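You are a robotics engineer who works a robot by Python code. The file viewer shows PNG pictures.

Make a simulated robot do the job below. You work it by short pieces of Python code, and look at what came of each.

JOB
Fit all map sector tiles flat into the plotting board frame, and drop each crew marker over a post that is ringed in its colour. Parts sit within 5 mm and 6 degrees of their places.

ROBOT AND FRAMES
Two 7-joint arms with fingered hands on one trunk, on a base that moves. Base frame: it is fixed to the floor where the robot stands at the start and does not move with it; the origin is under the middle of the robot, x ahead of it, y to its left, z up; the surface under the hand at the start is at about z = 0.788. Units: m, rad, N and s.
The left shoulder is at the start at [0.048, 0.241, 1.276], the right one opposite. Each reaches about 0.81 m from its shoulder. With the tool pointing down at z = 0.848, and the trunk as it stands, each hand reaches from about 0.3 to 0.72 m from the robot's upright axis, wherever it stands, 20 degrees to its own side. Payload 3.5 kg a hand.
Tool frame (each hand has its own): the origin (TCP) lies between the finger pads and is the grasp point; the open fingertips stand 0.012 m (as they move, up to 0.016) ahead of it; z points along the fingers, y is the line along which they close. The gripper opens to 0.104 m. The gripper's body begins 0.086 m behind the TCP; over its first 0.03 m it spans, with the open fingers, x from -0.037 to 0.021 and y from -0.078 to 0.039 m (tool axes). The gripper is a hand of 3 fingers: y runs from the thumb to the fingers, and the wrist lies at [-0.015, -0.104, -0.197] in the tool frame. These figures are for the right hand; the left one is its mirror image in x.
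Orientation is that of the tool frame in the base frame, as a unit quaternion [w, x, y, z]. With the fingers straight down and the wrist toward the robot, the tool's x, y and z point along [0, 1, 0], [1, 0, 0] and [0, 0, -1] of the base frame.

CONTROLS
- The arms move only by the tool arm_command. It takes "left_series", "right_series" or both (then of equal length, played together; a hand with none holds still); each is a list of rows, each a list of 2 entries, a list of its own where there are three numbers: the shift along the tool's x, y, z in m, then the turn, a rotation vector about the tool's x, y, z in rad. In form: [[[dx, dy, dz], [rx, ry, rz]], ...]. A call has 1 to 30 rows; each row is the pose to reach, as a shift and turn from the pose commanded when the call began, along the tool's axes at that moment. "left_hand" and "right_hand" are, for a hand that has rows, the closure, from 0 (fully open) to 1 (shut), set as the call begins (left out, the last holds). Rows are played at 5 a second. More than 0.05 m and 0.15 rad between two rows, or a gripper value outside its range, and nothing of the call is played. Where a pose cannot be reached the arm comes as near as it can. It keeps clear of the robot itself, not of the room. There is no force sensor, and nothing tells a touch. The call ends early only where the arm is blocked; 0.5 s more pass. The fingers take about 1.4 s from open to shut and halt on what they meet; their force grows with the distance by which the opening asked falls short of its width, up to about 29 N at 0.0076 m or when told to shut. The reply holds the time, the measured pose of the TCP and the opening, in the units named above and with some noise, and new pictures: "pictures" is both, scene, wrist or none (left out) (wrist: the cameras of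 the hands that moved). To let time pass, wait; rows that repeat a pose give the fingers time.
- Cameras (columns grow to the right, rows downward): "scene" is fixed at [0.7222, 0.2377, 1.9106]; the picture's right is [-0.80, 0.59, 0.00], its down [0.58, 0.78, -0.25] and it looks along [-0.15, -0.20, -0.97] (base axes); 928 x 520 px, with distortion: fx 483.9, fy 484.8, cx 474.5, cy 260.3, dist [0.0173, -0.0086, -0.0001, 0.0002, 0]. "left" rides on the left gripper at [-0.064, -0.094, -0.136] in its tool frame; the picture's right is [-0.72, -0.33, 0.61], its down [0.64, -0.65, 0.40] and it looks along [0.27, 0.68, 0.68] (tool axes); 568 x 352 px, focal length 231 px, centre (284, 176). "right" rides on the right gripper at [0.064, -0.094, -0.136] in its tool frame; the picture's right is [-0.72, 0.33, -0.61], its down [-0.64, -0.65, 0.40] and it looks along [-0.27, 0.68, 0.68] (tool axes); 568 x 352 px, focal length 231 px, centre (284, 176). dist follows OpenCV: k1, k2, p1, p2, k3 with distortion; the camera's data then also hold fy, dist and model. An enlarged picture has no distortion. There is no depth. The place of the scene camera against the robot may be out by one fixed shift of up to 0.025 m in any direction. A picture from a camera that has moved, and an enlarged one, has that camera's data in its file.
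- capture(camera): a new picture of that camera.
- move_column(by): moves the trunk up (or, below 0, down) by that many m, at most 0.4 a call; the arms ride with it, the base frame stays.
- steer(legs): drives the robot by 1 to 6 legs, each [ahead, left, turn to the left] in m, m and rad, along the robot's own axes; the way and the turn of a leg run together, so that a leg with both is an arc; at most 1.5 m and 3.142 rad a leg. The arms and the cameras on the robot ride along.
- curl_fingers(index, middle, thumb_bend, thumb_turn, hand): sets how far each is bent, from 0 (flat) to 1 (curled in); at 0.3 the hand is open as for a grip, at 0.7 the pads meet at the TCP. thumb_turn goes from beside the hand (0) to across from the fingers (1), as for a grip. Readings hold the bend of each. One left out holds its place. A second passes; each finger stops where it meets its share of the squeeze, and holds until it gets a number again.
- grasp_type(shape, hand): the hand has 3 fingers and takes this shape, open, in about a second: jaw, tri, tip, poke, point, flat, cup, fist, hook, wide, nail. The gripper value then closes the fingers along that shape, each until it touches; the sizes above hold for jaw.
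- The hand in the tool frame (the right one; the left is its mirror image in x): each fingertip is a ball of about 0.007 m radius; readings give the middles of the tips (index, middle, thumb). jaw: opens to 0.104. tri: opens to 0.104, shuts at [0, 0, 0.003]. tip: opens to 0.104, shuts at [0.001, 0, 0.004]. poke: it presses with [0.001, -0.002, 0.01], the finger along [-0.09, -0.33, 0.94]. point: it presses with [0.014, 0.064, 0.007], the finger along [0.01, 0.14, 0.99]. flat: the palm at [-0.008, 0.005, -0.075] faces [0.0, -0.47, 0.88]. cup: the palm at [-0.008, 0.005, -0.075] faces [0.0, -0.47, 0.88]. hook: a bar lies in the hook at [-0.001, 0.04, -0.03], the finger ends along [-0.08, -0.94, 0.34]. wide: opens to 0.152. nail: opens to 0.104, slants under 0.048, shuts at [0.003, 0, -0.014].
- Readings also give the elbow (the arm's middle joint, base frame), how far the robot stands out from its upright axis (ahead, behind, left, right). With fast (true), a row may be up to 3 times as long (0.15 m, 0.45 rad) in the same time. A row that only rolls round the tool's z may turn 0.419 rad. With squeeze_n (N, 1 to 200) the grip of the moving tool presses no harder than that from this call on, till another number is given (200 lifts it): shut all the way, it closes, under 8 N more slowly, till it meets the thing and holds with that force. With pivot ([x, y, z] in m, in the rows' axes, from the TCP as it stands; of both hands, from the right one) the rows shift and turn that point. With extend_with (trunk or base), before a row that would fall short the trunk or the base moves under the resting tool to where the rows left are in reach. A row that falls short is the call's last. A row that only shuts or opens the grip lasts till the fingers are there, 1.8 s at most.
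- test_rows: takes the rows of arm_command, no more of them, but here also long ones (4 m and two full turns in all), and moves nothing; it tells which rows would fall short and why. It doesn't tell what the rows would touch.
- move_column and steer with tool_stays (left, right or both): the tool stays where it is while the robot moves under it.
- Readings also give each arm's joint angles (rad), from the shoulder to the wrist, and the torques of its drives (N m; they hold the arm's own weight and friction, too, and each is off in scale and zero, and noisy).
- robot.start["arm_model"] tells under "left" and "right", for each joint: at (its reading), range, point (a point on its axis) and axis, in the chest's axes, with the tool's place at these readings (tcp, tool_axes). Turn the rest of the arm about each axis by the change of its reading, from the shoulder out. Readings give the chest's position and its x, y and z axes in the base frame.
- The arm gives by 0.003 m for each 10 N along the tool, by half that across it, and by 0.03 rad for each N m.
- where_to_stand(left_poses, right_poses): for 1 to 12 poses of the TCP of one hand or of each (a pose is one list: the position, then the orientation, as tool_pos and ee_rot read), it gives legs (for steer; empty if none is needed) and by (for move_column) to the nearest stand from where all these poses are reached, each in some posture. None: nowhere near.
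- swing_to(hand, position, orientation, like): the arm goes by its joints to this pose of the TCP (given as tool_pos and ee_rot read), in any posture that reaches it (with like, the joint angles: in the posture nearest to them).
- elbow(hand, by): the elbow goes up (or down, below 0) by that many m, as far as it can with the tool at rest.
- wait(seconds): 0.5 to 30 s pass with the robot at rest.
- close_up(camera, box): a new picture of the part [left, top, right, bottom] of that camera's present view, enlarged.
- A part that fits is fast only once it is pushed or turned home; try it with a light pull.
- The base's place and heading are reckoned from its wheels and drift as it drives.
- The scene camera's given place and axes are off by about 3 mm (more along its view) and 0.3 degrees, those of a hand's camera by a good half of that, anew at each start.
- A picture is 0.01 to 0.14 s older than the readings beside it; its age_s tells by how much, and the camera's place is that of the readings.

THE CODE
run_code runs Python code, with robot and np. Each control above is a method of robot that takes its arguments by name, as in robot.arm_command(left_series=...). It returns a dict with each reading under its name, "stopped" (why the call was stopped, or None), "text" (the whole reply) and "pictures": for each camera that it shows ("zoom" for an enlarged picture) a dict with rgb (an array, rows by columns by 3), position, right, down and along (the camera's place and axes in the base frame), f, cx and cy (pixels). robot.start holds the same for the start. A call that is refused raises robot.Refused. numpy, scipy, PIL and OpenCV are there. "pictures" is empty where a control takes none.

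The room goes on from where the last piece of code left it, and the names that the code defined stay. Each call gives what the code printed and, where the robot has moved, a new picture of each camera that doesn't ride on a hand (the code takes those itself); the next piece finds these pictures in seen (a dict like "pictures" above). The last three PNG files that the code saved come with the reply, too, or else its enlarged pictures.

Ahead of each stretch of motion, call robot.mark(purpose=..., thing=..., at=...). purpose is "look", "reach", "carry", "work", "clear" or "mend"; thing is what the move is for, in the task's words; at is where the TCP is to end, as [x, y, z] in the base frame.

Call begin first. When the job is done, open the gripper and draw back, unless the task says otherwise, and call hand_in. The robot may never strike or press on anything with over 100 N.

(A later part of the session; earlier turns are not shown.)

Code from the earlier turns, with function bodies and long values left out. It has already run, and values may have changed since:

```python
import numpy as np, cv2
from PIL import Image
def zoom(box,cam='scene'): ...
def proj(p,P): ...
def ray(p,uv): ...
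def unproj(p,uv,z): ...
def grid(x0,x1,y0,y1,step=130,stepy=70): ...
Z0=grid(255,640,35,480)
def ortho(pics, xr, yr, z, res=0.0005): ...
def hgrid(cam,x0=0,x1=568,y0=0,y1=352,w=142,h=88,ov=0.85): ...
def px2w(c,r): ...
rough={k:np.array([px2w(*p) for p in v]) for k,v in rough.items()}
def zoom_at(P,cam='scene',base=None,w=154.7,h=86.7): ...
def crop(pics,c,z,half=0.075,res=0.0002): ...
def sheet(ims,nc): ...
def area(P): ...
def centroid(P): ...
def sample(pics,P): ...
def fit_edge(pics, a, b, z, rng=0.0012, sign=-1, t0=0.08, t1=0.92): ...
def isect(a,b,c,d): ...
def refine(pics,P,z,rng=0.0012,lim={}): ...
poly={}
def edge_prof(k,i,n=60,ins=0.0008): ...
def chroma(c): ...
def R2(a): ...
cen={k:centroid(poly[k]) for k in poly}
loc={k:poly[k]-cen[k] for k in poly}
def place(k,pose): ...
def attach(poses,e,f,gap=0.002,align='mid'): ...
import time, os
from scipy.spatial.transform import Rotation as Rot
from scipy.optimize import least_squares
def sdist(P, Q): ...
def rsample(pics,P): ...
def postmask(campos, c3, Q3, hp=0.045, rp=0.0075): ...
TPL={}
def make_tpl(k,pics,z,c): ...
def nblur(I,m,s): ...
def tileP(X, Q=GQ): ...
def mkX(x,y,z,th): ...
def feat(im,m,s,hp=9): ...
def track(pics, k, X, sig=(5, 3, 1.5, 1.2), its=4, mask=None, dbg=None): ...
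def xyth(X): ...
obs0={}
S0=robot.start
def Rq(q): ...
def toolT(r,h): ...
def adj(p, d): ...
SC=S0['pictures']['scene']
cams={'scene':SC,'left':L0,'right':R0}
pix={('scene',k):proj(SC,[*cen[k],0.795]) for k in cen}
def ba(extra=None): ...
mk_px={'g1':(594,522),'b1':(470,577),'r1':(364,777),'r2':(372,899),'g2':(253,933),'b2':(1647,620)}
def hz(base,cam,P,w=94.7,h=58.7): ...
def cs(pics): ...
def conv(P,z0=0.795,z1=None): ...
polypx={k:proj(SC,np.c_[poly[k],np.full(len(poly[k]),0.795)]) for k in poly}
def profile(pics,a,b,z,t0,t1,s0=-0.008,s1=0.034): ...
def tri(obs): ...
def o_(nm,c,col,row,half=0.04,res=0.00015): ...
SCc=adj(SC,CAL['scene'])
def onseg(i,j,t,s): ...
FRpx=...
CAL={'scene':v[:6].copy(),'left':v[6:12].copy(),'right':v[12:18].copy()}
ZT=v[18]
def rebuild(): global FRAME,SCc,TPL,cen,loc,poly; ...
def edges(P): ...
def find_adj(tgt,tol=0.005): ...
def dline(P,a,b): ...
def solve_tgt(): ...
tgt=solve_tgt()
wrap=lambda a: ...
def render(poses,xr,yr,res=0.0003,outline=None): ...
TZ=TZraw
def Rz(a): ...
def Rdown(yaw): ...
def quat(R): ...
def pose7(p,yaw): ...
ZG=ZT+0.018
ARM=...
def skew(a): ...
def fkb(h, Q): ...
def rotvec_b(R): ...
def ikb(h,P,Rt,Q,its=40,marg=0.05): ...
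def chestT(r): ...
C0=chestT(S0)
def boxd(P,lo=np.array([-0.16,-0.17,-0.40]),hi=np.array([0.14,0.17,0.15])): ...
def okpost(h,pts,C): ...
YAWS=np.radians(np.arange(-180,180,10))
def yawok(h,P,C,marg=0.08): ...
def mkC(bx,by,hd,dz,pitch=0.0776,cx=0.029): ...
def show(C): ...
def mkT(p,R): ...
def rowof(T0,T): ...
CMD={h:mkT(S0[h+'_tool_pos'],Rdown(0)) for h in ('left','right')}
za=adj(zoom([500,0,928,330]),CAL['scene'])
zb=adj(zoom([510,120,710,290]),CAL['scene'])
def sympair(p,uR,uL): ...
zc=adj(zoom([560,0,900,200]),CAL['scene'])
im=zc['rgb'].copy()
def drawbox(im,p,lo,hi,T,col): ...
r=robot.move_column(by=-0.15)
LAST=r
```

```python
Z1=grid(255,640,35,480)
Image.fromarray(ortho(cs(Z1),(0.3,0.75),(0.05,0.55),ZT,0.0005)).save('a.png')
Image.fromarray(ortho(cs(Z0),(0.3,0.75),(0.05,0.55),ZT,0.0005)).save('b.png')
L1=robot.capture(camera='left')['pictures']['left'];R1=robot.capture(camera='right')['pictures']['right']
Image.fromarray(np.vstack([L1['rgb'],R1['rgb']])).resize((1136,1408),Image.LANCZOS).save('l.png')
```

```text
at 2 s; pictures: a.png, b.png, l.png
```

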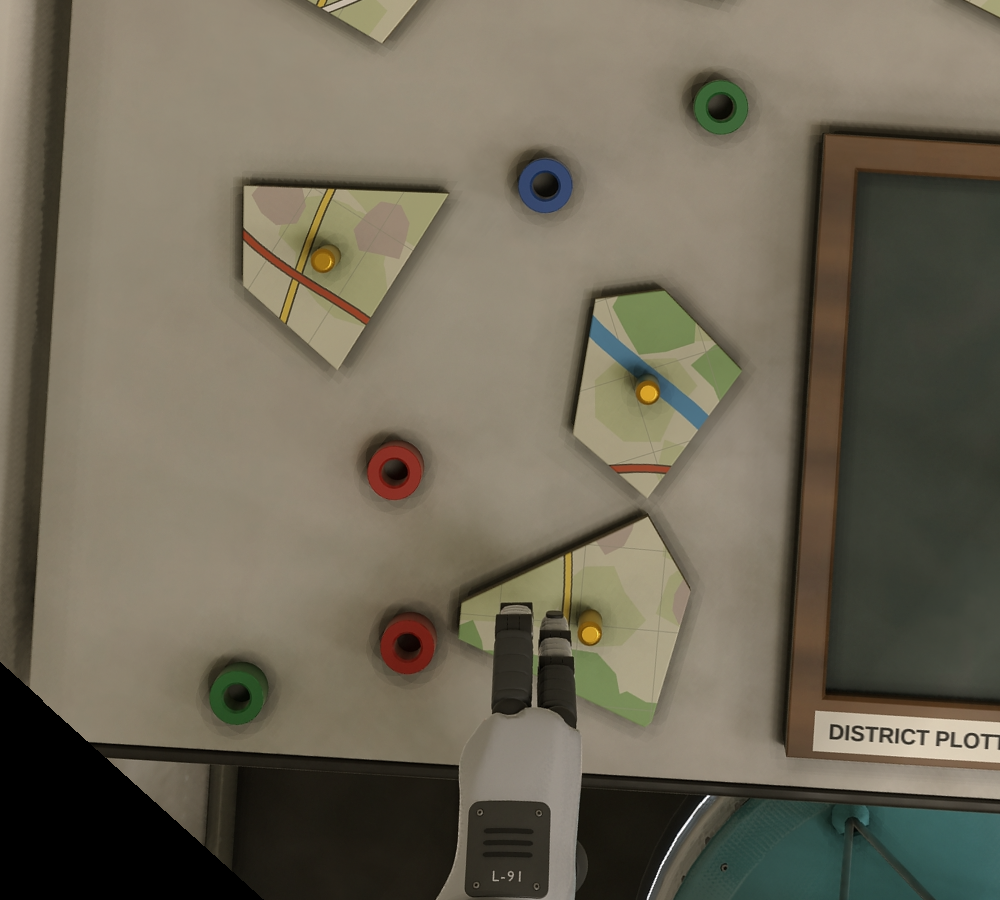

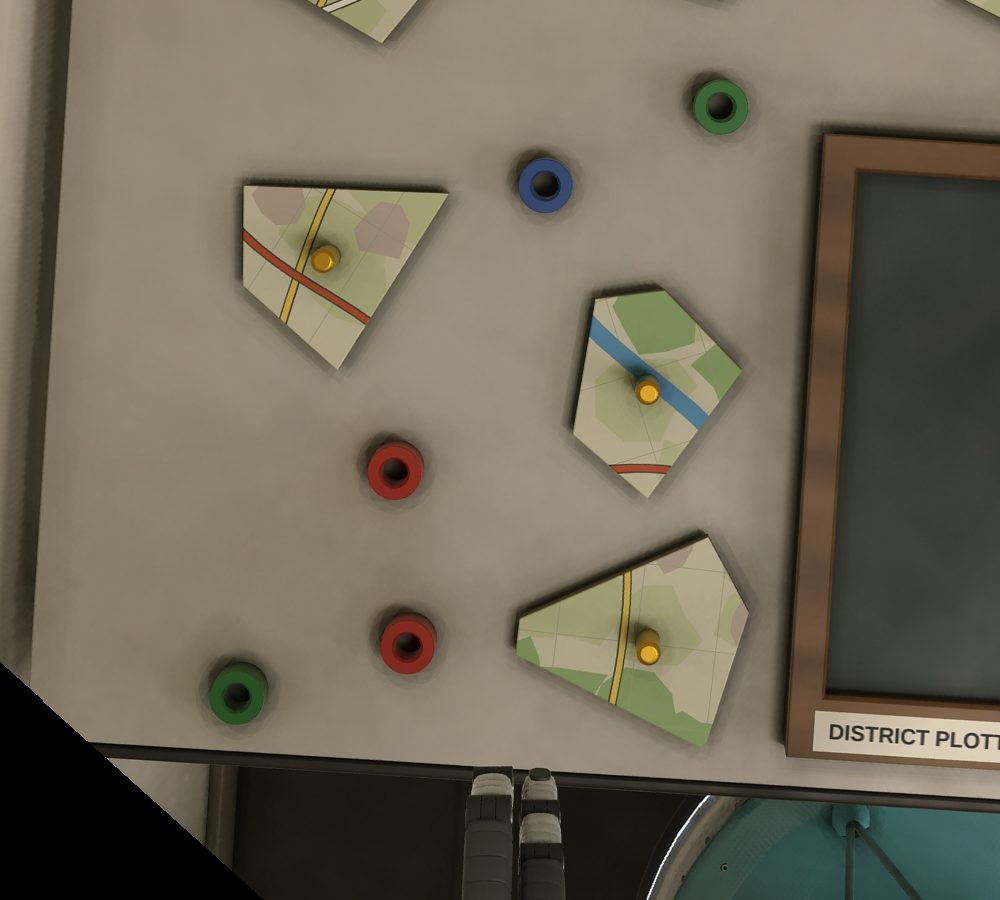

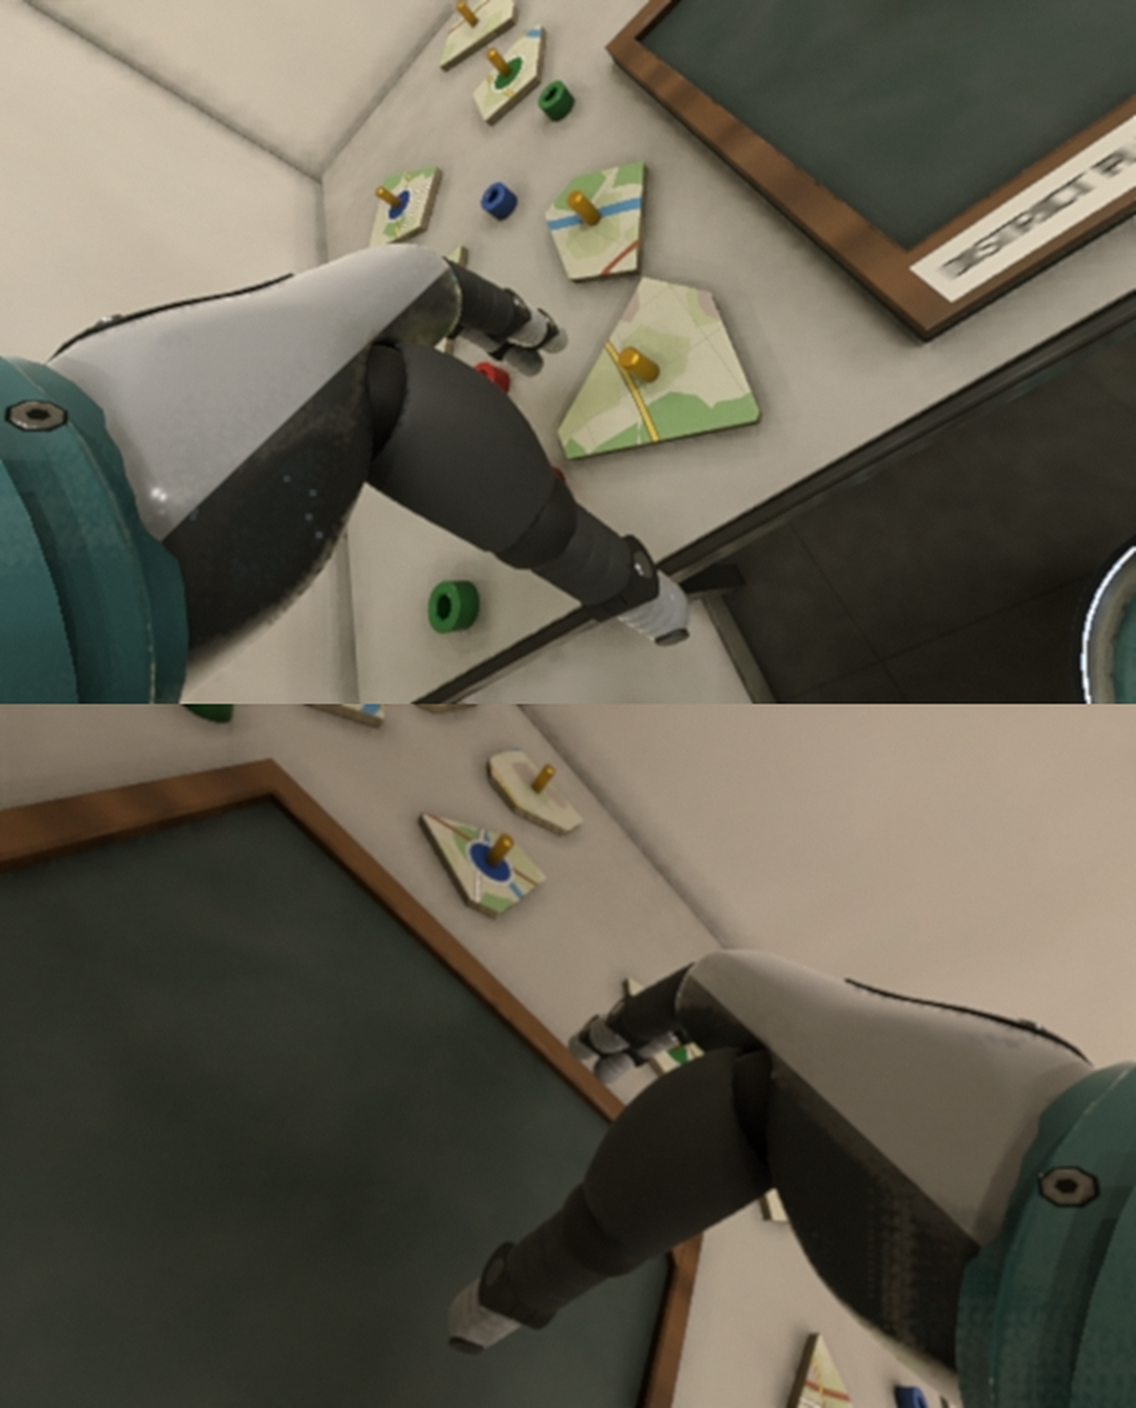

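```python
# tile 12 is now fully visible: refit it
TZ[12]=[zoom_at([*rough[12].mean(0),0.795]) for _ in range(2)]
P12=unproj(SC,polypx[12],0.795)[:,:2]
P12n,res=refine(TZ[12],P12,0.795);print((P12n-P12).round(4)*1e3,res)
polypx[12]=proj(SC,np.c_[P12n,np.full(5,0.795)])
def rebuild():
    global SCc,poly,cen,loc,FRAME,TPL
    SCc=adj(SC,CAL['scene'])
    poly={k:unproj(SCc,polypx[k],ZT)[:,:2] for k in polypx}
    cen={k:centroid(poly[k]) for k in poly};loc={k:poly[k]-cen[k] for k in poly}
    Lns={n:unproj(SCc,np.array(p),ZT+(-0.0015 if n=='cut' else 0.005))[:,:2] for n,p in FRpx.items()}
    nm=['left','near','right','cut','far'];FRAME=np.array([isect(*Lns[nm[i-1]],*Lns[nm[i]]) for i in range(5)])
    for k in poly: TPL[k]=make_tpl(k,cs(TZ[k]),ZT,cen[k])
rebuild()
def postmask(campos,c3,Q3,hp=0.027,rp=0.0072):
    top=c3+[0,0,hp];t=(c3[2]-campos[2])/(top[2]-campos[2]);e=(campos+(top-campos)*t)[:2]-c3[:2]
    d=Q3[...,:2]-c3[:2];s=np.clip(d@e/(e@e+1e-12),0,1)
    return np.linalg.norm(d-s[...,None]*e,axis=-1)<rp*(1+s*(t-1))
rebuild()
NOW={k:mkX(*cen[k],ZT,0) for k in cen};NOW[10]=mkX(cen[10][0]+0.0097,cen[10][1]+0.0295,ZT,0)
def szoom(P,n=1,w=154.7,h=86.7): return cs([zoom_at(P,'scene',SCc,w,h) for _ in range(n)])
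dbg=[]
for k in NOW:
    X,info=track(szoom(NOW[k][:3,3]),k,NOW[k],sig=(3,1.2),dbg=dbg);print(k,((xyth(X)-xyth(NOW[k]))*[1e3,1e3,57.3]).round(2),info['n'],info['ncc']);NOW[k]=X
Image.fromarray(sheet(dbg,5)).save('a.png')
```

```text
[[ 0.1  0.1]
 [ 0.  -0. ]
 [ 0.1 -0. ]
 [ 0.  -0. ]
 [-0.  -0.1]] [np.float64(4.840408935134892e-05), np.float64(1.1726103653070382e-05), np.float64(1.3951672090762976e-05), np.float64(7.311307184511569e-05), np.float64(8.978616761581103e-05)]
0 [-0.04 -0.   -0.  ] 1.0 0.999
1 [-0.08 -0.04  0.01] 1.0 0.996
2 [-0.   -0.03  0.  ] 1.0 0.999
3 [-0.13  0.01 -0.01] 1.0 0.999
4 [-0.01 -0.   -0.  ] 1.0 0.999
5 [ 0.01  0.01 -0.  ] 1.0 1.0
6 [0.09 0.06 0.01] 1.0 0.999
7 [-0.06 -0.03 -0.02] 1.0 0.998
8 [ 0.03  0.03 -0.01] 1.0 0.999
9 [-0.02 -0.03 -0.  ] 1.0 0.998
10 [-0.23 -0.84  1.47] 0.81 0.983
11 [ 0.05 -0.    0.  ] 1.0 0.999
12 [-0.03 -0.12  0.02] 1.0 0.999
13 [-0.   -0.02 -0.01] 1.0 0.997
at 2 s; pictures: a.png
```

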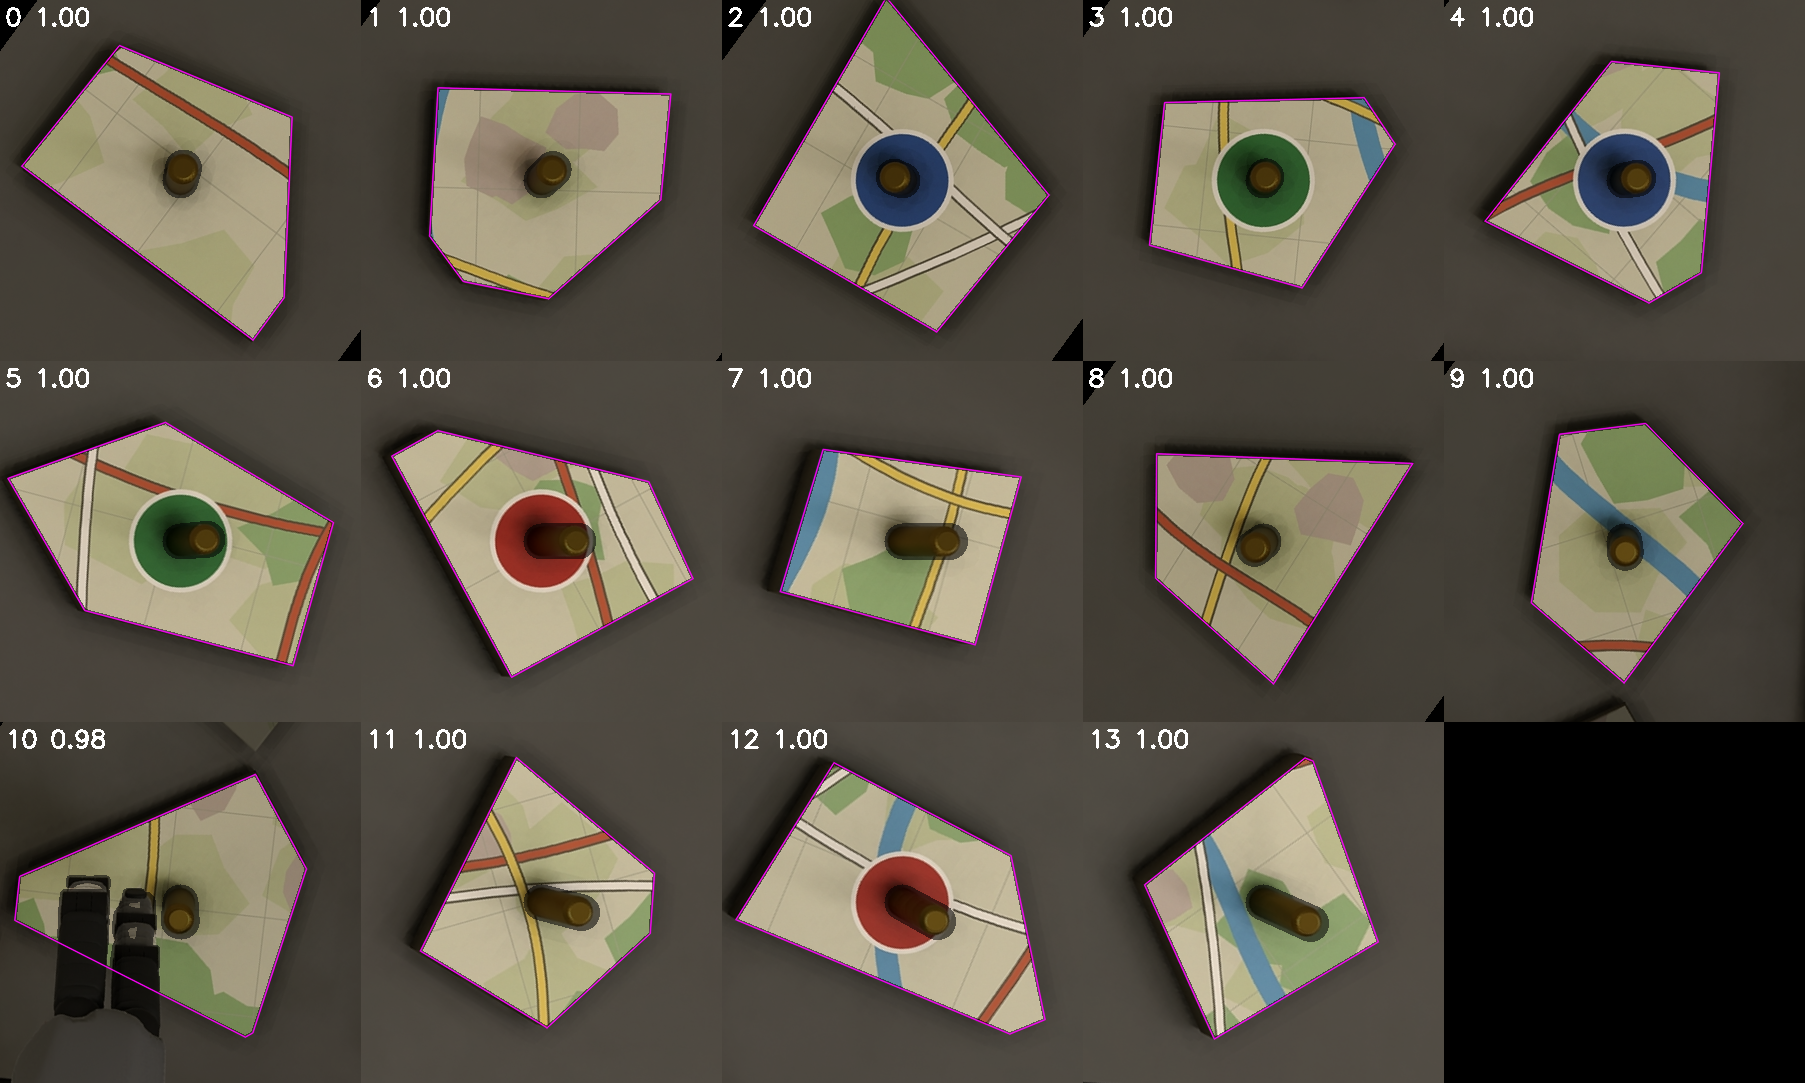

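```python
def hzoom(cam,base,X,k,pad=8,maxf=4.0):
    # enlarged picture(s) of a tile; raw camera data
    b=adj(base,CAL[cam]);uv=proj(b,tileP(X,loc[k]));lo=uv.min(0)-pad;hi=uv.max(0)+pad
    lo=np.maximum(lo,0);hi=np.minimum(hi,[568,352])
    if (hi-lo).min()<10: return None
    w=max(hi[0]-lo[0],(hi[1]-lo[1])*568/352,568/maxf);w=min(w,568);h=w*352/568;c=(lo+hi)/2
    x=min(max(c[0]-w/2,0),568-w);y=min(max(c[1]-h/2,0),352-h)
    return zoom([x,y,min(x+w,568),min(y+h,352)],cam)
OBS=[]  # (camera, raw camera data, stand, pixel in that camera, scene pixel, height over ZT, sigma)
def camonly(p): return {n:p[n] for n in p if n!='rgb'}
for (nm,k),X in obs0.items(): OBS.append((nm,camonly(cams[nm]),0,pix[nm,k],pix['scene',k],0.0,0.0003))
dbg=[]
for nm,base,ks in (('left',L1,(10,9,3,2)),('right',R1,(4,1))):
    for k in ks:
        z=hzoom(nm,base,NOW[k],k);zc=adj(z,CAL[nm]);X,info=track([zc],k,NOW[k],dbg=dbg)
        print(nm,k,((xyth(X)-xyth(NOW[k]))*[1e3,1e3,57.3]).round(2),info)
        if info['ncc']>0.85: OBS.append((nm,camonly(z),0,proj(zc,X[:3,3]),proj(SCc,NOW[k][:3,3]),0.0,0.0003))
Image.fromarray(sheet(dbg,3)).save('b.png')
def ba2(verbose=True):
    def f(v):
        c=adj(SC,v[:6]);d={'left':v[6:12],'right':v[12:18]};zt=v[18];r=[]
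        for nm,p,st,uv,suv,dz,sg in OBS:
            a=unproj(c,suv,zt+dz);q=adj(p,d[nm]);w=a-q['position'];e=ray(q,uv);e=e/np.linalg.norm(e)
            n1=np.cross(e,[0,0,1]);n1/=np.linalg.norm(n1);n2=np.cross(e,n1);r+=[w@n1/sg,w@n2/sg]
        r+=list(v[0:3]/0.012)+list(v[3:6]/0.004)
        for i in (1,2): r+=list(v[i*6:i*6+3]/0.0015)+list(v[i*6+3:i*6+6]/0.003)
        r.append((zt-0.7895)/0.003)
        return np.array(r)
    s=least_squares(f,np.r_[CAL['scene'],CAL['left'],CAL['right'],ZT],x_scale=1e-3);C=np.linalg.inv(s.jac.T@s.jac)
    if verbose: print('res',s.fun.round(1));print((s.x*1e3).round(2).tolist());print('sd',(np.sqrt(np.diag(C))*1e3).round(2))
    return s.x
v=ba2()
```

```text
left 10 [ 0.27  0.36 -0.08] {'n': np.float64(0.95), 'ncc': 0.981, 'sd': array([0.01, 0.  , 0.01])}
left 9 [0.21 0.04 0.02] {'n': np.float64(0.89), 'ncc': 0.987, 'sd': array([0.01, 0.01, 0.01])}
left 3 [-0.41 -0.23 -0.1 ] {'n': np.float64(0.9), 'ncc': 0.94, 'sd': array([0.02, 0.01, 0.04])}
left 2 [-0.97 -0.68  0.  ] {'n': np.float64(0.86), 'ncc': 0.853, 'sd': array([0.01, 0.01, 0.02])}
right 4 [ 0.26  0.51 -0.03] {'n': np.float64(0.81), 'ncc': 0.969, 'sd': array([0.01, 0.01, 0.02])}
right 1 [0.48 0.49 0.06] {'n': np.float64(0.93), 'ncc': 0.903, 'sd': array([0.01, 0.02, 0.04])}
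res [-0.   0.7  0.3  0.2  0.6  0.2  0.4  0.5  0.3 -0.4 -0.1 -0.5 -0.1 -0.6
  0.6 -0.7 -1.3 -0.3 -0.1  0.2 -0.5  0.3 -0.1  0.2  0.1 -0.5  0.7  0.4
 -0.1  0.3 -0.7 -0.1 -0.6 -1.   0.5  0.7  0.5  0.2 -0.8  0.4 -1.  -1.
  0.6 -1.4  0.1 -0.5  0.2 -0.5  0.5  1.1 -0.6  0.4 -0.6  0.7 -0.   0.4
 -0.1]
[-9.88, 5.11, -12.56, -4.02, 2.48, -5.45, 0.21, -0.72, 0.26, -1.38, 1.64, 3.18, -0.89, 0.58, -0.94, 2.11, -0.12, 1.33, 789.12]
sd [3.39 2.98 1.97 2.49 2.67 1.85 1.11 1.11 0.98 1.31 1.02 1.38 1.12 1.12
 1.13 1.66 1.45 1.35 1.11]
at 2 s; pictures: b.png
```

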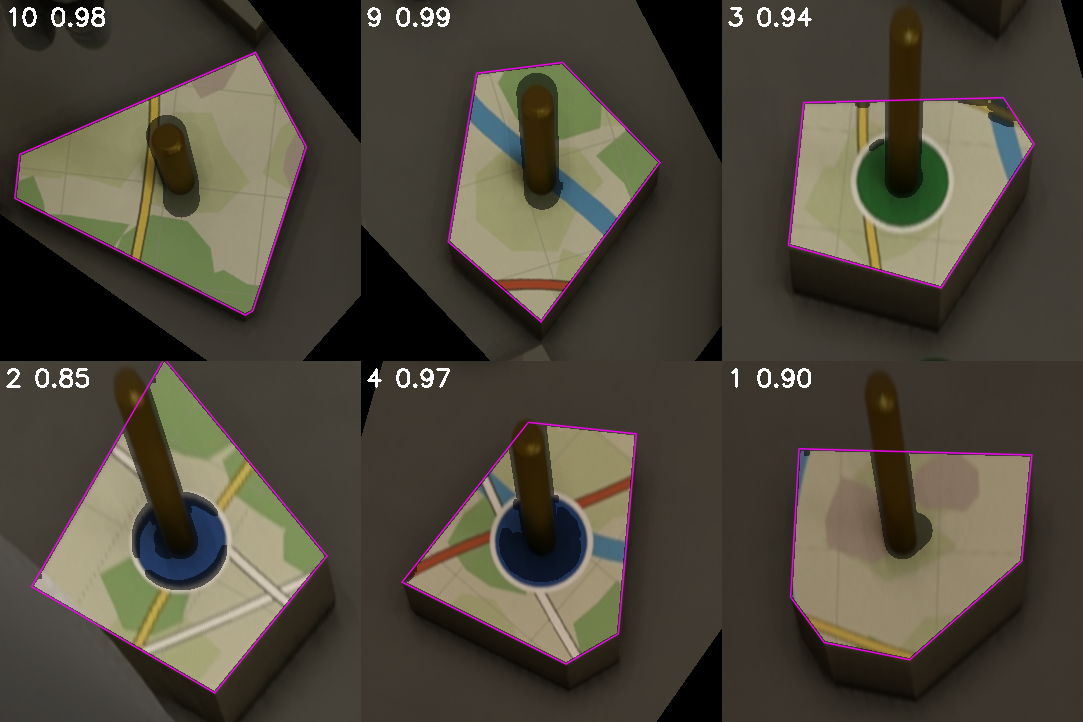

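```python
def setcal(v):
    global CAL,ZT,NOW,tgt
    oldS=SCc;oldZ=ZT
    CAL={'scene':v[:6].copy(),'left':v[6:12].copy(),'right':v[12:18].copy()};ZT=v[18];rebuild()
    for k,X in NOW.items():
        z=X[2,3]-oldZ+ZT;a,b=unproj(SCc,proj(oldS,np.array([X[:3,3],X[:3,3]+0.05*X[:3,0]])),z)
        NOW[k]=mkX(a[0],a[1],z,np.arctan2(*(b-a)[1::-1]))
    tgt=solve_tgt()
setcal(v);ZG=ZT+0.0185
p,R,pts,ax=fkb('left',np.zeros((1,7)));TCP0,RT0,PT0=p[0],R[0],pts[0]
SH=PT0[1];E0=PT0[3]-SH;W0=PT0[5]-PT0[3];WT=RT0.T@(PT0[5]-TCP0);RNG=ARM['left']['rng']
MY=np.diag([1,-1,1.]);MX=np.diag([-1,1,1.])
PSI=np.radians(np.arange(-180,180,4.))
def Ryb(a):
    c,s=np.cos(a),np.sin(a);R=np.zeros(a.shape+(3,3));R[...,0,0]=c;R[...,2,2]=c;R[...,0,2]=s;R[...,2,0]=-s;R[...,1,1]=1;return R
_q4=np.linspace(0.2,2.7,600);_d=np.linalg.norm(E0+Ryb(-_q4)@W0,axis=1)
def aik(h,Pc,Rc,psi=PSI):
    # chest-frame poses (N) -> joints [N,psi,2 wrist branches,7], elbow [N,psi,3], wrist [N,3], reach ok [N]
    if h=='right': Pc=Pc@MY;Rc=MY@Rc@MX
    W=Pc+Rc@WT;D=W-SH;d=np.linalg.norm(D,axis=1);u=D/d[:,None]
    q4=np.interp(-d,-_d,_q4);ok=(d<_d[0])&(d>_d[-1]);Re=Ryb(-q4)
    a=E0+Re@W0;a/=np.linalg.norm(a,axis=1)[:,None];b=E0-(a@E0)[:,None]*a;b/=np.linalg.norm(b,axis=1)[:,None];B=np.stack([a,b,np.cross(a,b)],-1)
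    dn=np.array([0,0,-1.])-u*(-u[:,2:3]);dn/=np.linalg.norm(dn,axis=1)[:,None];sd=np.cross(u,dn)
    e=dn[:,None]*np.cos(psi)[None,:,None]+sd[:,None]*np.sin(psi)[None,:,None];U=np.broadcast_to(u[:,None],e.shape)
    Rs=np.stack([U,e,np.cross(U,e)],-1)@B.transpose(0,2,1)[:,None]
    q2=np.arcsin(np.clip(-Rs[...,1,2],-1,1));q1=-np.arctan2(Rs[...,0,2],Rs[...,2,2]);q3=np.arctan2(Rs[...,1,0],Rs[...,1,1])
    Rw=(Rs@Re[:,None]).swapaxes(-1,-2)@(Rc@RT0.T)[:,None]
    bb=np.arccos(np.clip(Rw[...,2,2],-1,1));q5=np.arctan2(Rw[...,1,2],Rw[...,0,2]);q7=np.arctan2(Rw[...,2,1],-Rw[...,2,0])
    Q4=np.broadcast_to(q4[:,None],q1.shape)
    Q=np.stack([np.stack([q1,q2,q3,Q4,q5,-bb,q7],-1),np.stack([q1,q2,q3,Q4,wrap(q5+np.pi),bb,wrap(q7+np.pi)],-1)],-2)
    return Q,SH+Rs@E0,W,ok
def margins(h,P,R,C):
    Pc=(P-C[:3,3])@C[:3,:3];Rc=C[:3,:3].T@R;Q,E,W,ok=aik(h,Pc,Rc)
    m=np.minimum(Q-RNG[:,0],RNG[:,1]-Q).min(-1);m=np.minimum(m,(Q[...,3]-0.35))
    lo=np.array([-0.14,-0.16,-0.40]);hi=np.array([0.12,0.16,0.15]);Pl=Pc@MY if h=='right' else Pc;Rl=MY@Rc@MX if h=='right' else Rc
    d=np.minimum.reduce([boxd(E*a+W[:,None]*(1-a),lo,hi) for a in (0,0.25,0.5,0.75,1)]+[boxd(E*0.7+SH*0.3,lo,hi)])-0.05
    dh=np.minimum(boxd(Pl+Rl@[-0.075,-0.1,-0.14],lo,hi)-0.03,boxd(Pl,lo,hi)-0.06)
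    ez=(E@MY if h=='right' else E)@C[2,:3]+C[2,3]
    m=np.minimum(m,np.minimum(np.minimum(d,dh[:,None])*8,(ez-0.885)*5)[...,None]);m[~ok]=-1
    return m,Q,ez
C1=chestT(LAST)
m,Q,ez=margins('right',np.array([LAST['right_tool_pos']]),Rq(LAST['right_ee_rot'])[None],C1)
i=np.abs(Q[0,:,0]-LAST['right_joint angles']).sum(1).argmin();print(np.degrees(PSI[i]),Q[0,i,0].round(2),LAST['right_joint angles'],ez[0,i])
def mkC(bx,by,hd,dz=-0.15):
    pitch=1.28*(0.246-dz)**2;T=np.eye(4);T[:3,:3]=Rz(hd)@Rot.from_rotvec([0,pitch,0]).as_matrix();T[:3,3]=np.array([bx,by,1.2766+dz])+Rz(hd)@[0.365*np.sin(pitch),0,0];return T
def yawm(h,P,C):
    P=np.atleast_2d(P);R=np.array([Rdown(y) for y in YAWS])
    m,_,_=margins(h,np.repeat(P,len(YAWS),0),np.tile(R,(len(P),1,1)),C)
    return m.max((1,2)).reshape(len(P),-1)
def tablegap(bx,by,hd,dz=-0.15):
    a=np.linspace(0,2*np.pi,72);fr=0.125+max(0,-0.15-dz)*0.35
    Q=np.c_[np.sign(np.cos(a))*abs(np.cos(a))**0.6*fr,np.sign(np.sin(a))*abs(np.sin(a))**0.6*0.175]@R2(hd).T+[bx,by]
    return (0.340+0.058*Q[:,1]-Q[:,0]).min()
def show(C,th=0.12):
    for h in ('left','right'):
        a=yawm(h,[[*NOW[k][:2,3],ZG] for k in cen],C)>th;b=yawm(h,[[*tgt[k][:2],ZG+0.015] for k in cen],C)>th;print(h)
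        for k in cen:
            sh=int(round(np.degrees(tgt[k][2])/10));j=a[k]&np.roll(b[k],-sh)
            f=lambda m:''.join('#' if x else ('|' if i%9==0 else '.') for i,x in enumerate(m))
            print('%2d'%k,f(a[k]),' ',f(b[k]),' %4d'%np.degrees(tgt[k][2]),f(j))
t=time.time();show(C1);print(time.time()-t)
```

```text
gap tile-tile 1.08 tile-frame 0.96 res [-0.03  0.04 -0.02  0.04  0.02 -0.07  0.   -0.08 -0.49  0.6  -0.08  0.2
 -0.04 -0.02 -0.03  0.01 -0.01  0.03 -0.22  0.35  0.13 -0.12 -0.05  0.05
  0.03  0.11 -0.01  0.13 -0.02 -0.02 -0.09  0.05 -0.01  0.03 -0.05 -0.02
  0.   -0.03 -0.02  0.04 -0.03  0.03 -0.08  0.03  0.07 -0.06  0.1  -0.08
 -0.07  0.04  0.03 -0.08  0.05  0.1  -0.05  0.08 -0.1   0.   -0.02  0.06
 -0.09  0.02  0.02 -0.07  0.04 -0.02  0.04 -0.02 -0.06  0.02  0.01 -0.03
  0.07  0.03  0.05 -0.06 -0.02 -0.01  0.05  0.06 -0.03 -0.06]
24.000000000000004 [ 0.8   0.06 -0.55  1.92  0.03 -1.85  0.56] [0.799, 0.056, -0.543, 1.923, 0.024, -1.854, 0.552] 0.8872150933367005
left
 0 |........|........|........|........   |........|############.....|........  -146 |........|........|........|........
 1 |........|........|........|........   ####################################    88 |........|........|........|........
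 2 |........|........|........|........   |....#############|........|........   116 |........|........|........|........
 3 |........|........|........|........   ####################################    92 |........|........|........|........
 4 |........|........|........|........   |.....##################...|........  -142 |........|........|........|........
 5 |........|........|........|........   |........|..#####.|........|........  -168 |........|........|........|........
 6 |........|........|........|........   |........##################|........  -121 |........|........|........|........
 7 |........|........|........|........   ####################################   -78 |........|........|........|........
 8 |........|..##################......   ##########################.|.....###   -61 |........|..##################......
 9 |..################################.   |############################.......    69 |..###################.....|..#####.
10 ####################################   |..###################.....|........    93 #############.....|........|..######
11 |........|........|........|........   |.....#####################|........   -19 |........|........|........|........
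12 |........|........|........|........   |........|######..|........|........   109 |........|........|........|........
13 |........|........|........|........   |......#############.......|........    50 |........|........|........|........
right
 0 |........|........|........|........   |........|.#################........  -146 |........|........|........|........
 1 |........|........|........|........   |........|.....################.....    88 |........|........|........|........
 2 |........|........|........|........   #################.|..###############   116 |........|........|........|........
 3 |........|........|........|........   ###......|.#########################    92 |........|........|........|........
 4 |........|........|........|........   |......###########################..  -142 |........|........|........|........
 5 |........|........|........|........   |.......#####################.......  -168 |........|........|........|........
 6 |........|....#####........|........   |........|.......#########.|........  -121 |........|........|........|........
 7 |........|........|........|........   |........|.....####################.   -78 |........|........|........|........
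 8 |........|........|........|........   ####################################   -61 |........|........|........|........
 9 |........|........|........|........   |........##########################.    69 |........|........|........|........
10 |........|........|........|........   ####################################    93 |........|........|........|........
11 |...########################........   |........|...#################......   -19 |........|.....#############........
12 ###############..###################   ####################################   109 ###############..###################
13 ####################################   ####################################    50 ####################################
0.2528574466705322
at 2 s; pictures: none, as the robot has not moved
```

```python
PSI=np.radians(np.arange(0,150,6.));aik.__defaults__=(PSI,)
MK={m:conv(px2w(*p)[None],z1=ZT+0.009)[0] for m,p in mk_px.items()};print({m:p.round(3) for m,p in MK.items()})
def yawm(h,P,C,off=None):
    P=np.atleast_2d(P);off=np.zeros(len(P)) if off is None else off
    R=np.array([Rdown(y+o) for o in off for y in YAWS])
    m,_,_=margins(h,np.repeat(P,len(YAWS),0),R,C)
    return m[...,0].max(1).reshape(len(P),-1)
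ST=[]
for hd in np.radians([-45,-30,-15,0,15,30,45]):
    for by in np.arange(-0.3,0.31,0.075):
        bmax=tablegap(0,by,hd)-0.025
        for bx in (bmax,bmax-0.06,bmax-0.12): ST.append((round(bx,3),round(by,3),hd))
ST.append((-0.0015,-0.0015,0.003));t=time.time();PK={};PL={}
ks=sorted(cen)
for s in ST:
    C=mkC(*s)
    for h in ('left','right'):
        PK[s,h]=yawm(h,[[*NOW[k][:2,3],ZG] for k in ks],C);PL[s,h]=yawm(h,[[*tgt[k][:2],ZG+0.015] for k in ks],C,np.array([tgt[k][2]-xyth(NOW[k])[2] for k in ks]))
print(time.time()-t)
SM=np.array([[np.minimum(PK[s,h],PL[s,h]).max(1) for h in ('left','right')] for s in ST])
for k in ks:
    for j,h in enumerate(('left','right')):
        i=SM[:,j,k].argmax();print(k,h,'best %.2f'%SM[i,j,k],ST[i][:2],round(np.degrees(ST[i][2])),'n',(SM[:,j,k]>0.15).sum())
B=np.minimum(SM.max(1),0.25);import itertools
for n in (1,2,3):
    if n<3: combos=itertools.combinations(range(len(ST)),n)
    else:
        good=[i for i in range(len(ST)) if (B[i]>0.12).sum()>=5];combos=itertools.combinations(good,3)
    cb=np.array(list(combos));M=B[cb].max(1);sc=(M>0.12).sum(1)+np.clip(M,0,1).mean(1)
    for i in np.argsort(-sc)[:4]: print(n,[(ST[j][0],ST[j][1],round(np.degrees(ST[j][2]))) for j in cb[i]],M[i].round(2))
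```

```text
{'g1': array([0.697, 0.19 ]), 'b1': array([0.657, 0.278]), 'r1': array([0.516, 0.352]), 'r2': array([0.43 , 0.346]), 'g2': array([0.405, 0.43 ]), 'b2': array([ 0.631, -0.549])}
17.117316246032715
0 left best 0.87 (np.float64(0.168), np.float64(0.15)) -30 n 39
0 right best 0.40 (np.float64(0.139), np.float64(0.0)) 45 n 18
1 left best 0.51 (np.float64(0.157), np.float64(0.225)) -45 n 35
1 right best 0.58 (np.float64(0.131), np.float64(-0.15)) 45 n 41
2 left best 0.71 (np.float64(0.099), np.float64(0.0)) -30 n 56
2 right best 0.32 (np.float64(0.097), np.float64(0.3)) 45 n 28
3 left best 0.56 (np.float64(0.044), np.float64(0.075)) -30 n 79
3 right best 0.51 (np.float64(0.085), np.float64(0.3)) 0 n 44
4 left best 0.83 (np.float64(0.058), np.float64(0.0)) -15 n 101
4 right best 0.58 (np.float64(0.126), np.float64(-0.225)) 45 n 94
5 left best 0.66 (np.float64(0.153), np.float64(0.15)) -45 n 59
5 right best 0.61 (np.float64(0.161), np.float64(-0.15)) 15 n 105
6 left best 0.61 (np.float64(0.155), np.float64(-0.075)) -30 n 41
6 right best 0.64 (np.float64(0.183), np.float64(0.225)) 15 n 82
7 left best 0.36 (np.float64(0.007), np.float64(-0.3)) -45 n 15
7 right best 0.63 (np.float64(0.092), np.float64(0.0)) 30 n 54
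8 left best 0.78 (np.float64(0.063), np.float64(0.075)) -15 n 90
8 right best 0.37 (np.float64(0.067), np.float64(0.3)) 15 n 17
9 left best 0.73 (np.float64(0.057), np.float64(0.3)) -30 n 127
9 right best 0.81 (np.float64(0.011), np.float64(-0.15)) 45 n 84
10 left best 0.57 (-0.0015, -0.0015) 0 n 97
10 right best 0.58 (np.float64(0.028), np.float64(-0.075)) 30 n 66
11 left best 0.79 (np.float64(0.041), np.float64(-0.3)) -15 n 50
11 right best 0.78 (np.float64(0.019), np.float64(-0.225)) 30 n 122
12 left best 0.60 (np.float64(0.028), np.float64(0.075)) -45 n 70
12 right best 0.79 (np.float64(0.117), np.float64(0.3)) -30 n 154
13 left best 0.65 (np.float64(0.022), np.float64(-0.3)) -30 n 27
13 right best 0.89 (np.float64(0.063), np.float64(0.075)) -15 n 133
1 [(np.float64(0.188), np.float64(0.0), 0)] [0.25 0.2  0.25 0.25 0.25 0.25 0.25 0.25 0.25 0.25 0.17 0.25 0.25 0.25]
1 [(np.float64(0.183), np.float64(-0.075), 0)] [0.25 0.25 0.25 0.25 0.25 0.25 0.21 0.23 0.25 0.25 0.19 0.25 0.16 0.25]
1 [(np.float64(0.192), np.float64(0.075), 0)] [0.24 0.25 0.06 0.25 0.25 0.25 0.25 0.25 0.25 0.25 0.25 0.25 0.25 0.25]
1 [(np.float64(0.187), np.float64(0.15), -15)] [0.25 0.25 0.08 0.25 0.25 0.25 0.25 0.14 0.25 0.25 0.2  0.25 0.25 0.25]
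2 [(np.float64(0.084), np.float64(0.0), -45), (np.float64(0.165), np.float64(-0.075), 15)] [0.25 0.25 0.25 0.25 0.25 0.25 0.25 0.25 0.25 0.25 0.25 0.25 0.25 0.25]
2 [(np.float64(0.099), np.float64(0.0), -30), (np.float64(0.139), np.float64(-0.225), 30)] [0.25 0.25 0.25 0.25 0.25 0.25 0.25 0.25 0.25 0.25 0.25 0.25 0.25 0.25]
2 [(np.float64(0.099), np.float64(0.0), -30), (np.float64(0.134), np.float64(-0.3), 30)] [0.25 0.25 0.25 0.25 0.25 0.25 0.25 0.25 0.25 0.25 0.25 0.25 0.25 0.25]
2 [(np.float64(0.099), np.float64(0.0), -30), (np.float64(0.118), np.float64(0.15), 15)] [0.25 0.25 0.25 0.25 0.25 0.25 0.25 0.25 0.25 0.25 0.25 0.25 0.25 0.25]
3 [(np.float64(0.011), np.float64(-0.225), -45), (np.float64(0.114), np.float64(-0.075), -15), (np.float64(0.178), np.float64(0.15), 15)] [0.25 0.25 0.25 0.25 0.25 0.25 0.25 0.25 0.25 0.25 0.25 0.25 0.25 0.25]
3 [(np.float64(0.104), np.float64(0.075), -30), (np.float64(0.059), np.float64(-0.15), 0), (np.float64(0.178), np.float64(0.15), 15)] [0.25 0.25 0.25 0.25 0.25 0.25 0.25 0.25 0.25 0.25 0.25 0.25 0.25 0.25]
3 [(np.float64(0.104), np.float64(0.075), -30), (np.float64(0.059), np.float64(-0.15), 0), (np.float64(0.118), np.float64(0.15), 15)] [0.25 0.25 0.25 0.25 0.25 0.25 0.25 0.25 0.25 0.25 0.25 0.25 0.25 0.25]
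3 [(np.float64(0.104), np.float64(0.075), -30), (np.float64(0.119), np.float64(-0.15), 0), (np.float64(0.066), np.float64(-0.225), 45)] [0.25 0.25 0.25 0.25 0.25 0.25 0.25 0.25 0.25 0.25 0.25 0.25 0.25 0.25]
at 2 s; pictures: none, as the robot has not moved
```

```python
def pathmargin(h,C,p0,y0,p1,y1,N=12,ret=False):
    s=np.linspace(0,1,N);P=np.array(p0)*(1-s[:,None])+np.array(p1)*s[:,None];P[1:-1,2]=0.875
    R=np.array([Rdown(y0+(y1-y0)*a) for a in s]);m,Q,ez=margins(h,P,R,C);m=m[...,0];Q=Q[...,0,:]
    best=m[0];bp=[]
    for i in range(1,N):
        okk=np.abs(Q[i][:,None]-Q[i-1][None]).max(-1)<0.75
        c=np.where(okk,best[None],-9);bp.append(c.argmax(1));best=np.minimum(c.max(1),m[i])
    if ret: return best.max(),m,Q,ez
    return best.max()
def options(s,k,h,ymax=None):
    C=mkC(*s);p0=[*NOW[k][:2,3],ZG];p1=[*tgt[k][:2],ZG+0.015];d=wrap(tgt[k][2]-xyth(NOW[k])[2])
    a=np.minimum(yawm(h,[p0],C),yawm(h,[p1],C,np.array([d])))[0];out=[]
    for i in np.where(a>0.05)[0]:
        for dd in ([d] if abs(d)<2.3 else [d,d-2*np.pi*np.sign(d)]):
            m=pathmargin(h,C,p0,YAWS[i],p1,YAWS[i]+dd)
            if m>0.05: out.append((round(m,2),int(round(np.degrees(YAWS[i]))),int(round(np.degrees(YAWS[i]+dd)))))
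    return sorted(out,reverse=True)
def table(s):
    print('stand',s,'gap %.3f'%tablegap(*s))
    for k in ks:
        o={h:options(s,k,h) for h in ('left','right')}
        print('  %2d'%k,' '.join('%s %s n=%d'%(h[0].upper(),[float(a) for a in o[h][0]],len(o[h])) for h in o if o[h]))
t=time.time()
for s in [(0.185,0,0),(0.185,-0.05,0),(0.14,0,np.radians(-25)),(0.12,-0.05,np.radians(25)),(0.15,-0.1,np.radians(15))]: table(s)
print(time.time()-t)
```

```text
stand (0.185, 0, 0) gap 0.028
   0 L [0.29, 0.0, -147.0] n=5
   1 
   2 
   3 
   4 L [0.59, 10.0, -133.0] n=20 R [0.47, -10.0, 207.0] n=14
   5 R [0.53, -20.0, 171.0] n=23
   6 R [0.29, 110.0, -12.0] n=6
   7 
   8 L [0.38, -110.0, -171.0] n=14
   9 L [0.42, 170.0, 239.0] n=13 R [0.22, 80.0, 149.0] n=10
  10 L [0.14, 170.0, 262.0] n=5 R [0.07, 110.0, 202.0] n=2
  11 R [0.46, 130.0, 111.0] n=14
  12 R [0.19, 140.0, 249.0] n=10
  13 R [0.22, 80.0, 131.0] n=8
stand (0.185, -0.05, 0) gap 0.025
   0 L [0.32, 10.0, -137.0] n=5
   1 
   2 
   3 
   4 L [0.63, -10.0, -153.0] n=23 R [0.32, 0.0, 217.0] n=10
   5 L [0.09, 0.0, -169.0] n=1 R [0.54, -20.0, 171.0] n=22
   6 R [0.25, 130.0, 8.0] n=5
   7 
   8 L [0.38, -130.0, -191.0] n=14
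   9 L [0.39, 160.0, 229.0] n=11
  10 L [0.14, 170.0, 262.0] n=4
  11 R [0.52, 130.0, 111.0] n=16
  12 R [0.12, 160.0, 269.0] n=7
  13 R [0.19, 100.0, 151.0] n=8
stand (0.14, 0, np.float64(-0.4363323129985824)) gap 0.050
   0 L [0.75, 10.0, -137.0] n=12
   1 
   2 
   3 
   4 L [0.61, -40.0, -183.0] n=22
   5 L [0.6, 0.0, -169.0] n=12
   6 
   7 
   8 L [0.19, -130.0, -191.0] n=7
   9 L [0.25, 140.0, 209.0] n=9
  10 
  11 L [0.12, -80.0, -99.0] n=4 R [0.27, 80.0, 61.0] n=11
  12 L [0.36, -110.0, -1.0] n=11 R [0.34, 60.0, 169.0] n=13
  13 R [0.58, 50.0, 101.0] n=25
stand (0.12, -0.05, np.float64(0.4363323129985824)) gap 0.059
   0 
   1 R [0.17, 20.0, 108.0] n=3
   2 
   3 R [0.36, 50.0, 142.0] n=6
   4 R [0.54, -20.0, 197.0] n=17
   5 R [0.46, -10.0, 181.0] n=23
   6 R [0.3, 140.0, 18.0] n=14
   7 
   8 L [0.51, -30.0, -91.0] n=7
   9 L [0.53, -120.0, -51.0] n=18 R [0.64, 100.0, 169.0] n=15
  10 L [0.3, -170.0, -78.0] n=7 R [0.32, 130.0, 222.0] n=14
  11 R [0.28, 120.0, 101.0] n=9
  12 R [0.11, 110.0, 219.0] n=4
  13 R [0.12, 80.0, 131.0] n=5
stand (0.15, -0.1, np.float64(0.2617993877991494)) gap 0.039
   0 
   1 
   2 
   3 
   4 L [0.45, 0.0, -143.0] n=12 R [0.5, -10.0, 207.0] n=12
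   5 R [0.51, -10.0, 181.0] n=25
   6 R [0.43, 130.0, 8.0] n=13
   7 
   8 L [0.48, -70.0, -131.0] n=8
   9 L [0.43, -150.0, -81.0] n=21 R [0.22, 80.0, 149.0] n=8
  10 L [0.4, 170.0, 262.0] n=9 R [0.07, 100.0, 192.0] n=3
  11 R [0.47, 140.0, 121.0] n=16
  12 
  13 R [0.11, 110.0, 161.0] n=5
2.9360172748565674
at 2 s; pictures: none, as the robot has not moved
```

```python
t=time.time();OPT={}
for s in ST:
    for k in ks:
        for h in ('left','right'):
            OPT[s,k,h]=options(s,k,h) if np.minimum(PK[s,h],PL[s,h])[k].max()>0.1 else []
print(time.time()-t)
SM=np.array([[[OPT[s,k,h][0][0] if OPT[s,k,h] else 0 for k in ks] for h in ('left','right')] for s in ST])
fs=lambda s:'(%.3f,%.3f,%d)'%(s[0],s[1],round(np.degrees(s[2])))
for k in (0,1,2,3,7,10):
    for j,h in enumerate(('left','right')):
        print(k,h,[(fs(ST[i]),[float(a) for a in OPT[ST[i],k,h][0]]) for i in np.argsort(-SM[:,j,k])[:4] if SM[i,j,k]>0.1])
B=np.minimum(SM.max(1),0.35)
for n in (2,3):
    good=[i for i in range(len(ST)) if (B[i]>0.15).sum()>=4];cb=np.array(list(itertools.combinations(good,n)));M=B[cb].max(1);sc=(M>0.15).sum(1)+np.clip(M,0,1).mean(1)
    for i in np.argsort(-sc)[:6]: print(n,[fs(ST[j]) for j in cb[i]],M[i].round(2))
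```

```text
61.815574169158936
0 left [('(0.161,0.300,-45)', [0.78, 0.0, -147.0]), ('(0.168,0.150,-30)', [0.78, 0.0, -147.0]), ('(0.157,0.225,-45)', [0.77, -10.0, -157.0]), ('(0.093,0.150,-45)', [0.77, 10.0, -137.0])]
0 right [('(0.139,0.000,45)', [0.38, -10.0, 203.0]), ('(0.161,0.150,30)', [0.37, -40.0, 173.0]), ('(0.183,0.225,15)', [0.36, -30.0, 183.0]), ('(0.156,0.075,30)', [0.35, 10.0, 223.0])]
1 left [('(0.170,-0.300,0)', [0.14, 10.0, 98.0]), ('(0.105,-0.225,-15)', [0.11, 0.0, 88.0])]
1 right [('(0.131,-0.150,45)', [0.56, 40.0, 128.0]), ('(0.148,-0.075,30)', [0.53, 40.0, 128.0]), ('(0.135,-0.075,45)', [0.53, 70.0, 158.0]), ('(0.152,0.000,30)', [0.5, 60.0, 148.0])]
2 left [('(0.161,0.300,-45)', [0.31, 170.0, 287.0]), ('(0.101,0.300,-45)', [0.26, -160.0, -43.0]), ('(0.168,0.150,-30)', [0.24, -180.0, -63.0]), ('(0.157,0.225,-45)', [0.23, 170.0, 287.0])]
2 right [('(0.145,0.300,0)', [0.28, 10.0, 127.0]), ('(0.067,0.300,15)', [0.28, -20.0, 97.0]), ('(0.201,0.225,0)', [0.23, 30.0, 147.0]), ('(0.123,0.225,15)', [0.22, 0.0, 117.0])]
3 left [('(0.041,0.300,-45)', [0.34, -90.0, 2.0]), ('(0.052,0.225,-30)', [0.32, -80.0, 12.0]), ('(0.177,0.300,-30)', [0.31, -140.0, -48.0]), ('(0.117,0.300,-30)', [0.3, -110.0, -18.0])]
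3 right [('(0.085,0.300,0)', [0.51, 30.0, 122.0]), ('(0.067,0.300,15)', [0.46, 60.0, 152.0]), ('(0.131,-0.150,45)', [0.43, 70.0, 162.0]), ('(0.148,-0.075,30)', [0.42, 70.0, 162.0])]
7 left [('(0.022,-0.300,-30)', [0.28, -10.0, -88.0]), ('(0.101,-0.300,-15)', [0.27, -30.0, -108.0]), ('(0.011,-0.225,-45)', [0.22, -20.0, -98.0]), ('(0.007,-0.300,-45)', [0.19, 0.0, -78.0])]
7 right [('(0.134,-0.300,30)', [0.29, 170.0, 92.0]), ('(0.139,-0.225,30)', [0.28, 160.0, 82.0]), ('(0.002,-0.300,45)', [0.27, 80.0, 2.0]), ('(0.074,-0.300,30)', [0.23, 130.0, 52.0])]
10 left [('(-0.002,-0.002,0)', [0.57, -140.0, -48.0]), ('(0.068,0.000,0)', [0.52, -170.0, -78.0]), ('(0.045,-0.075,15)', [0.51, -140.0, -48.0]), ('(0.052,0.225,-30)', [0.48, 160.0, 252.0])]
10 right [('(0.028,-0.075,30)', [0.57, 90.0, 182.0]), ('(0.011,-0.150,45)', [0.56, 110.0, 202.0]), ('(0.006,-0.225,45)', [0.51, 90.0, 182.0]), ('(0.054,0.075,15)', [0.49, 90.0, 182.0])]
2 ['(0.168,0.150,-30)', '(0.148,-0.075,30)'] [0.35 0.35 0.24 0.35 0.35 0.35 0.26 0.   0.35 0.35 0.3  0.35 0.35 0.35]
2 ['(0.168,0.150,-30)', '(0.170,0.000,15)'] [0.35 0.35 0.24 0.35 0.35 0.35 0.25 0.   0.34 0.35 0.3  0.35 0.35 0.35]
2 ['(0.172,0.225,-30)', '(0.148,-0.075,30)'] [0.35 0.35 0.18 0.35 0.35 0.35 0.26 0.   0.35 0.35 0.3  0.35 0.35 0.35]
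2 ['(0.172,0.225,-30)', '(0.170,0.000,15)'] [0.35 0.35 0.18 0.35 0.35 0.35 0.25 0.   0.34 0.35 0.3  0.35 0.35 0.35]
2 ['(0.101,0.300,-45)', '(0.022,-0.300,-30)'] [0.35 0.   0.26 0.21 0.35 0.35 0.35 0.28 0.35 0.35 0.29 0.35 0.35 0.35]
2 ['(0.157,0.225,-45)', '(0.170,0.000,15)'] [0.35 0.35 0.23 0.35 0.35 0.35 0.25 0.   0.34 0.35 0.3  0.25 0.35 0.35]
3 ['(0.161,0.300,-45)', '(0.022,-0.300,-30)', '(0.148,-0.075,30)'] [0.35 0.35 0.31 0.35 0.35 0.35 0.35 0.28 0.35 0.35 0.3  0.35 0.35 0.35]
3 ['(0.161,0.300,-45)', '(0.022,-0.300,-30)', '(0.170,0.000,15)'] [0.35 0.35 0.31 0.35 0.35 0.35 0.35 0.28 0.34 0.35 0.3  0.35 0.35 0.35]
3 ['(0.168,0.150,-30)', '(0.139,-0.225,30)', '(0.148,-0.075,30)'] [0.35 0.35 0.24 0.35 0.35 0.35 0.35 0.28 0.35 0.35 0.33 0.35 0.35 0.35]
3 ['(0.168,0.150,-30)', '(0.170,0.000,15)', '(0.139,-0.225,30)'] [0.35 0.35 0.24 0.35 0.35 0.35 0.35 0.28 0.34 0.35 0.33 0.35 0.35 0.35]
3 ['(0.101,0.300,-45)', '(0.022,-0.300,-30)', '(0.148,-0.075,30)'] [0.35 0.35 0.26 0.35 0.35 0.35 0.35 0.28 0.35 0.35 0.3  0.35 0.35 0.35]
3 ['(0.101,0.300,-45)', '(0.022,-0.300,-30)', '(0.170,0.000,15)'] [0.35 0.35 0.26 0.35 0.35 0.35 0.35 0.28 0.35 0.35 0.3  0.35 0.35 0.35]
at 2 s; pictures: none, as the robot has not moved
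```

```python
Lc=adj(L1,CAL['left']);Rc=adj(R1,CAL['right'])
def over(zc,k,X,hs=(0,-0.008),hp=0.026):
    im=cv2.resize(zc['rgb'],None,fx=1.5,fy=1.5,interpolation=cv2.INTER_CUBIC)
    for hh in hs:
        for q in proj(zc,tileP(X,loc[k])+hh*X[:3,2]): cv2.circle(im,tuple(int(a) for a in (q+0.5)*1.5-0.5),2,(255,0,255),-1)
    a=np.linspace(0,2*np.pi,16)
    for q in proj(zc,tileP(X,0.0055*np.c_[np.cos(a),np.sin(a)])+hp*X[:3,2]): cv2.circle(im,tuple(int(a) for a in (q+0.5)*1.5-0.5),1,(0,255,255),-1)
    return im
ims=[]
for nm,b,k,dz in (('left',L1,9,0),('left',L1,3,0.005),('right',R1,4,0.005),('left',L1,10,0)):
    z=adj(zoom_at(NOW[k][:3,3]+[0,0,dz],nm,adj(b,CAL[nm]),94.7,58.7),CAL[nm]);ims.append(over(z,k,NOW[k]))
Image.fromarray(sheet(ims,2)).save('a.png')
```

```text
at 2 s; pictures: a.png
```

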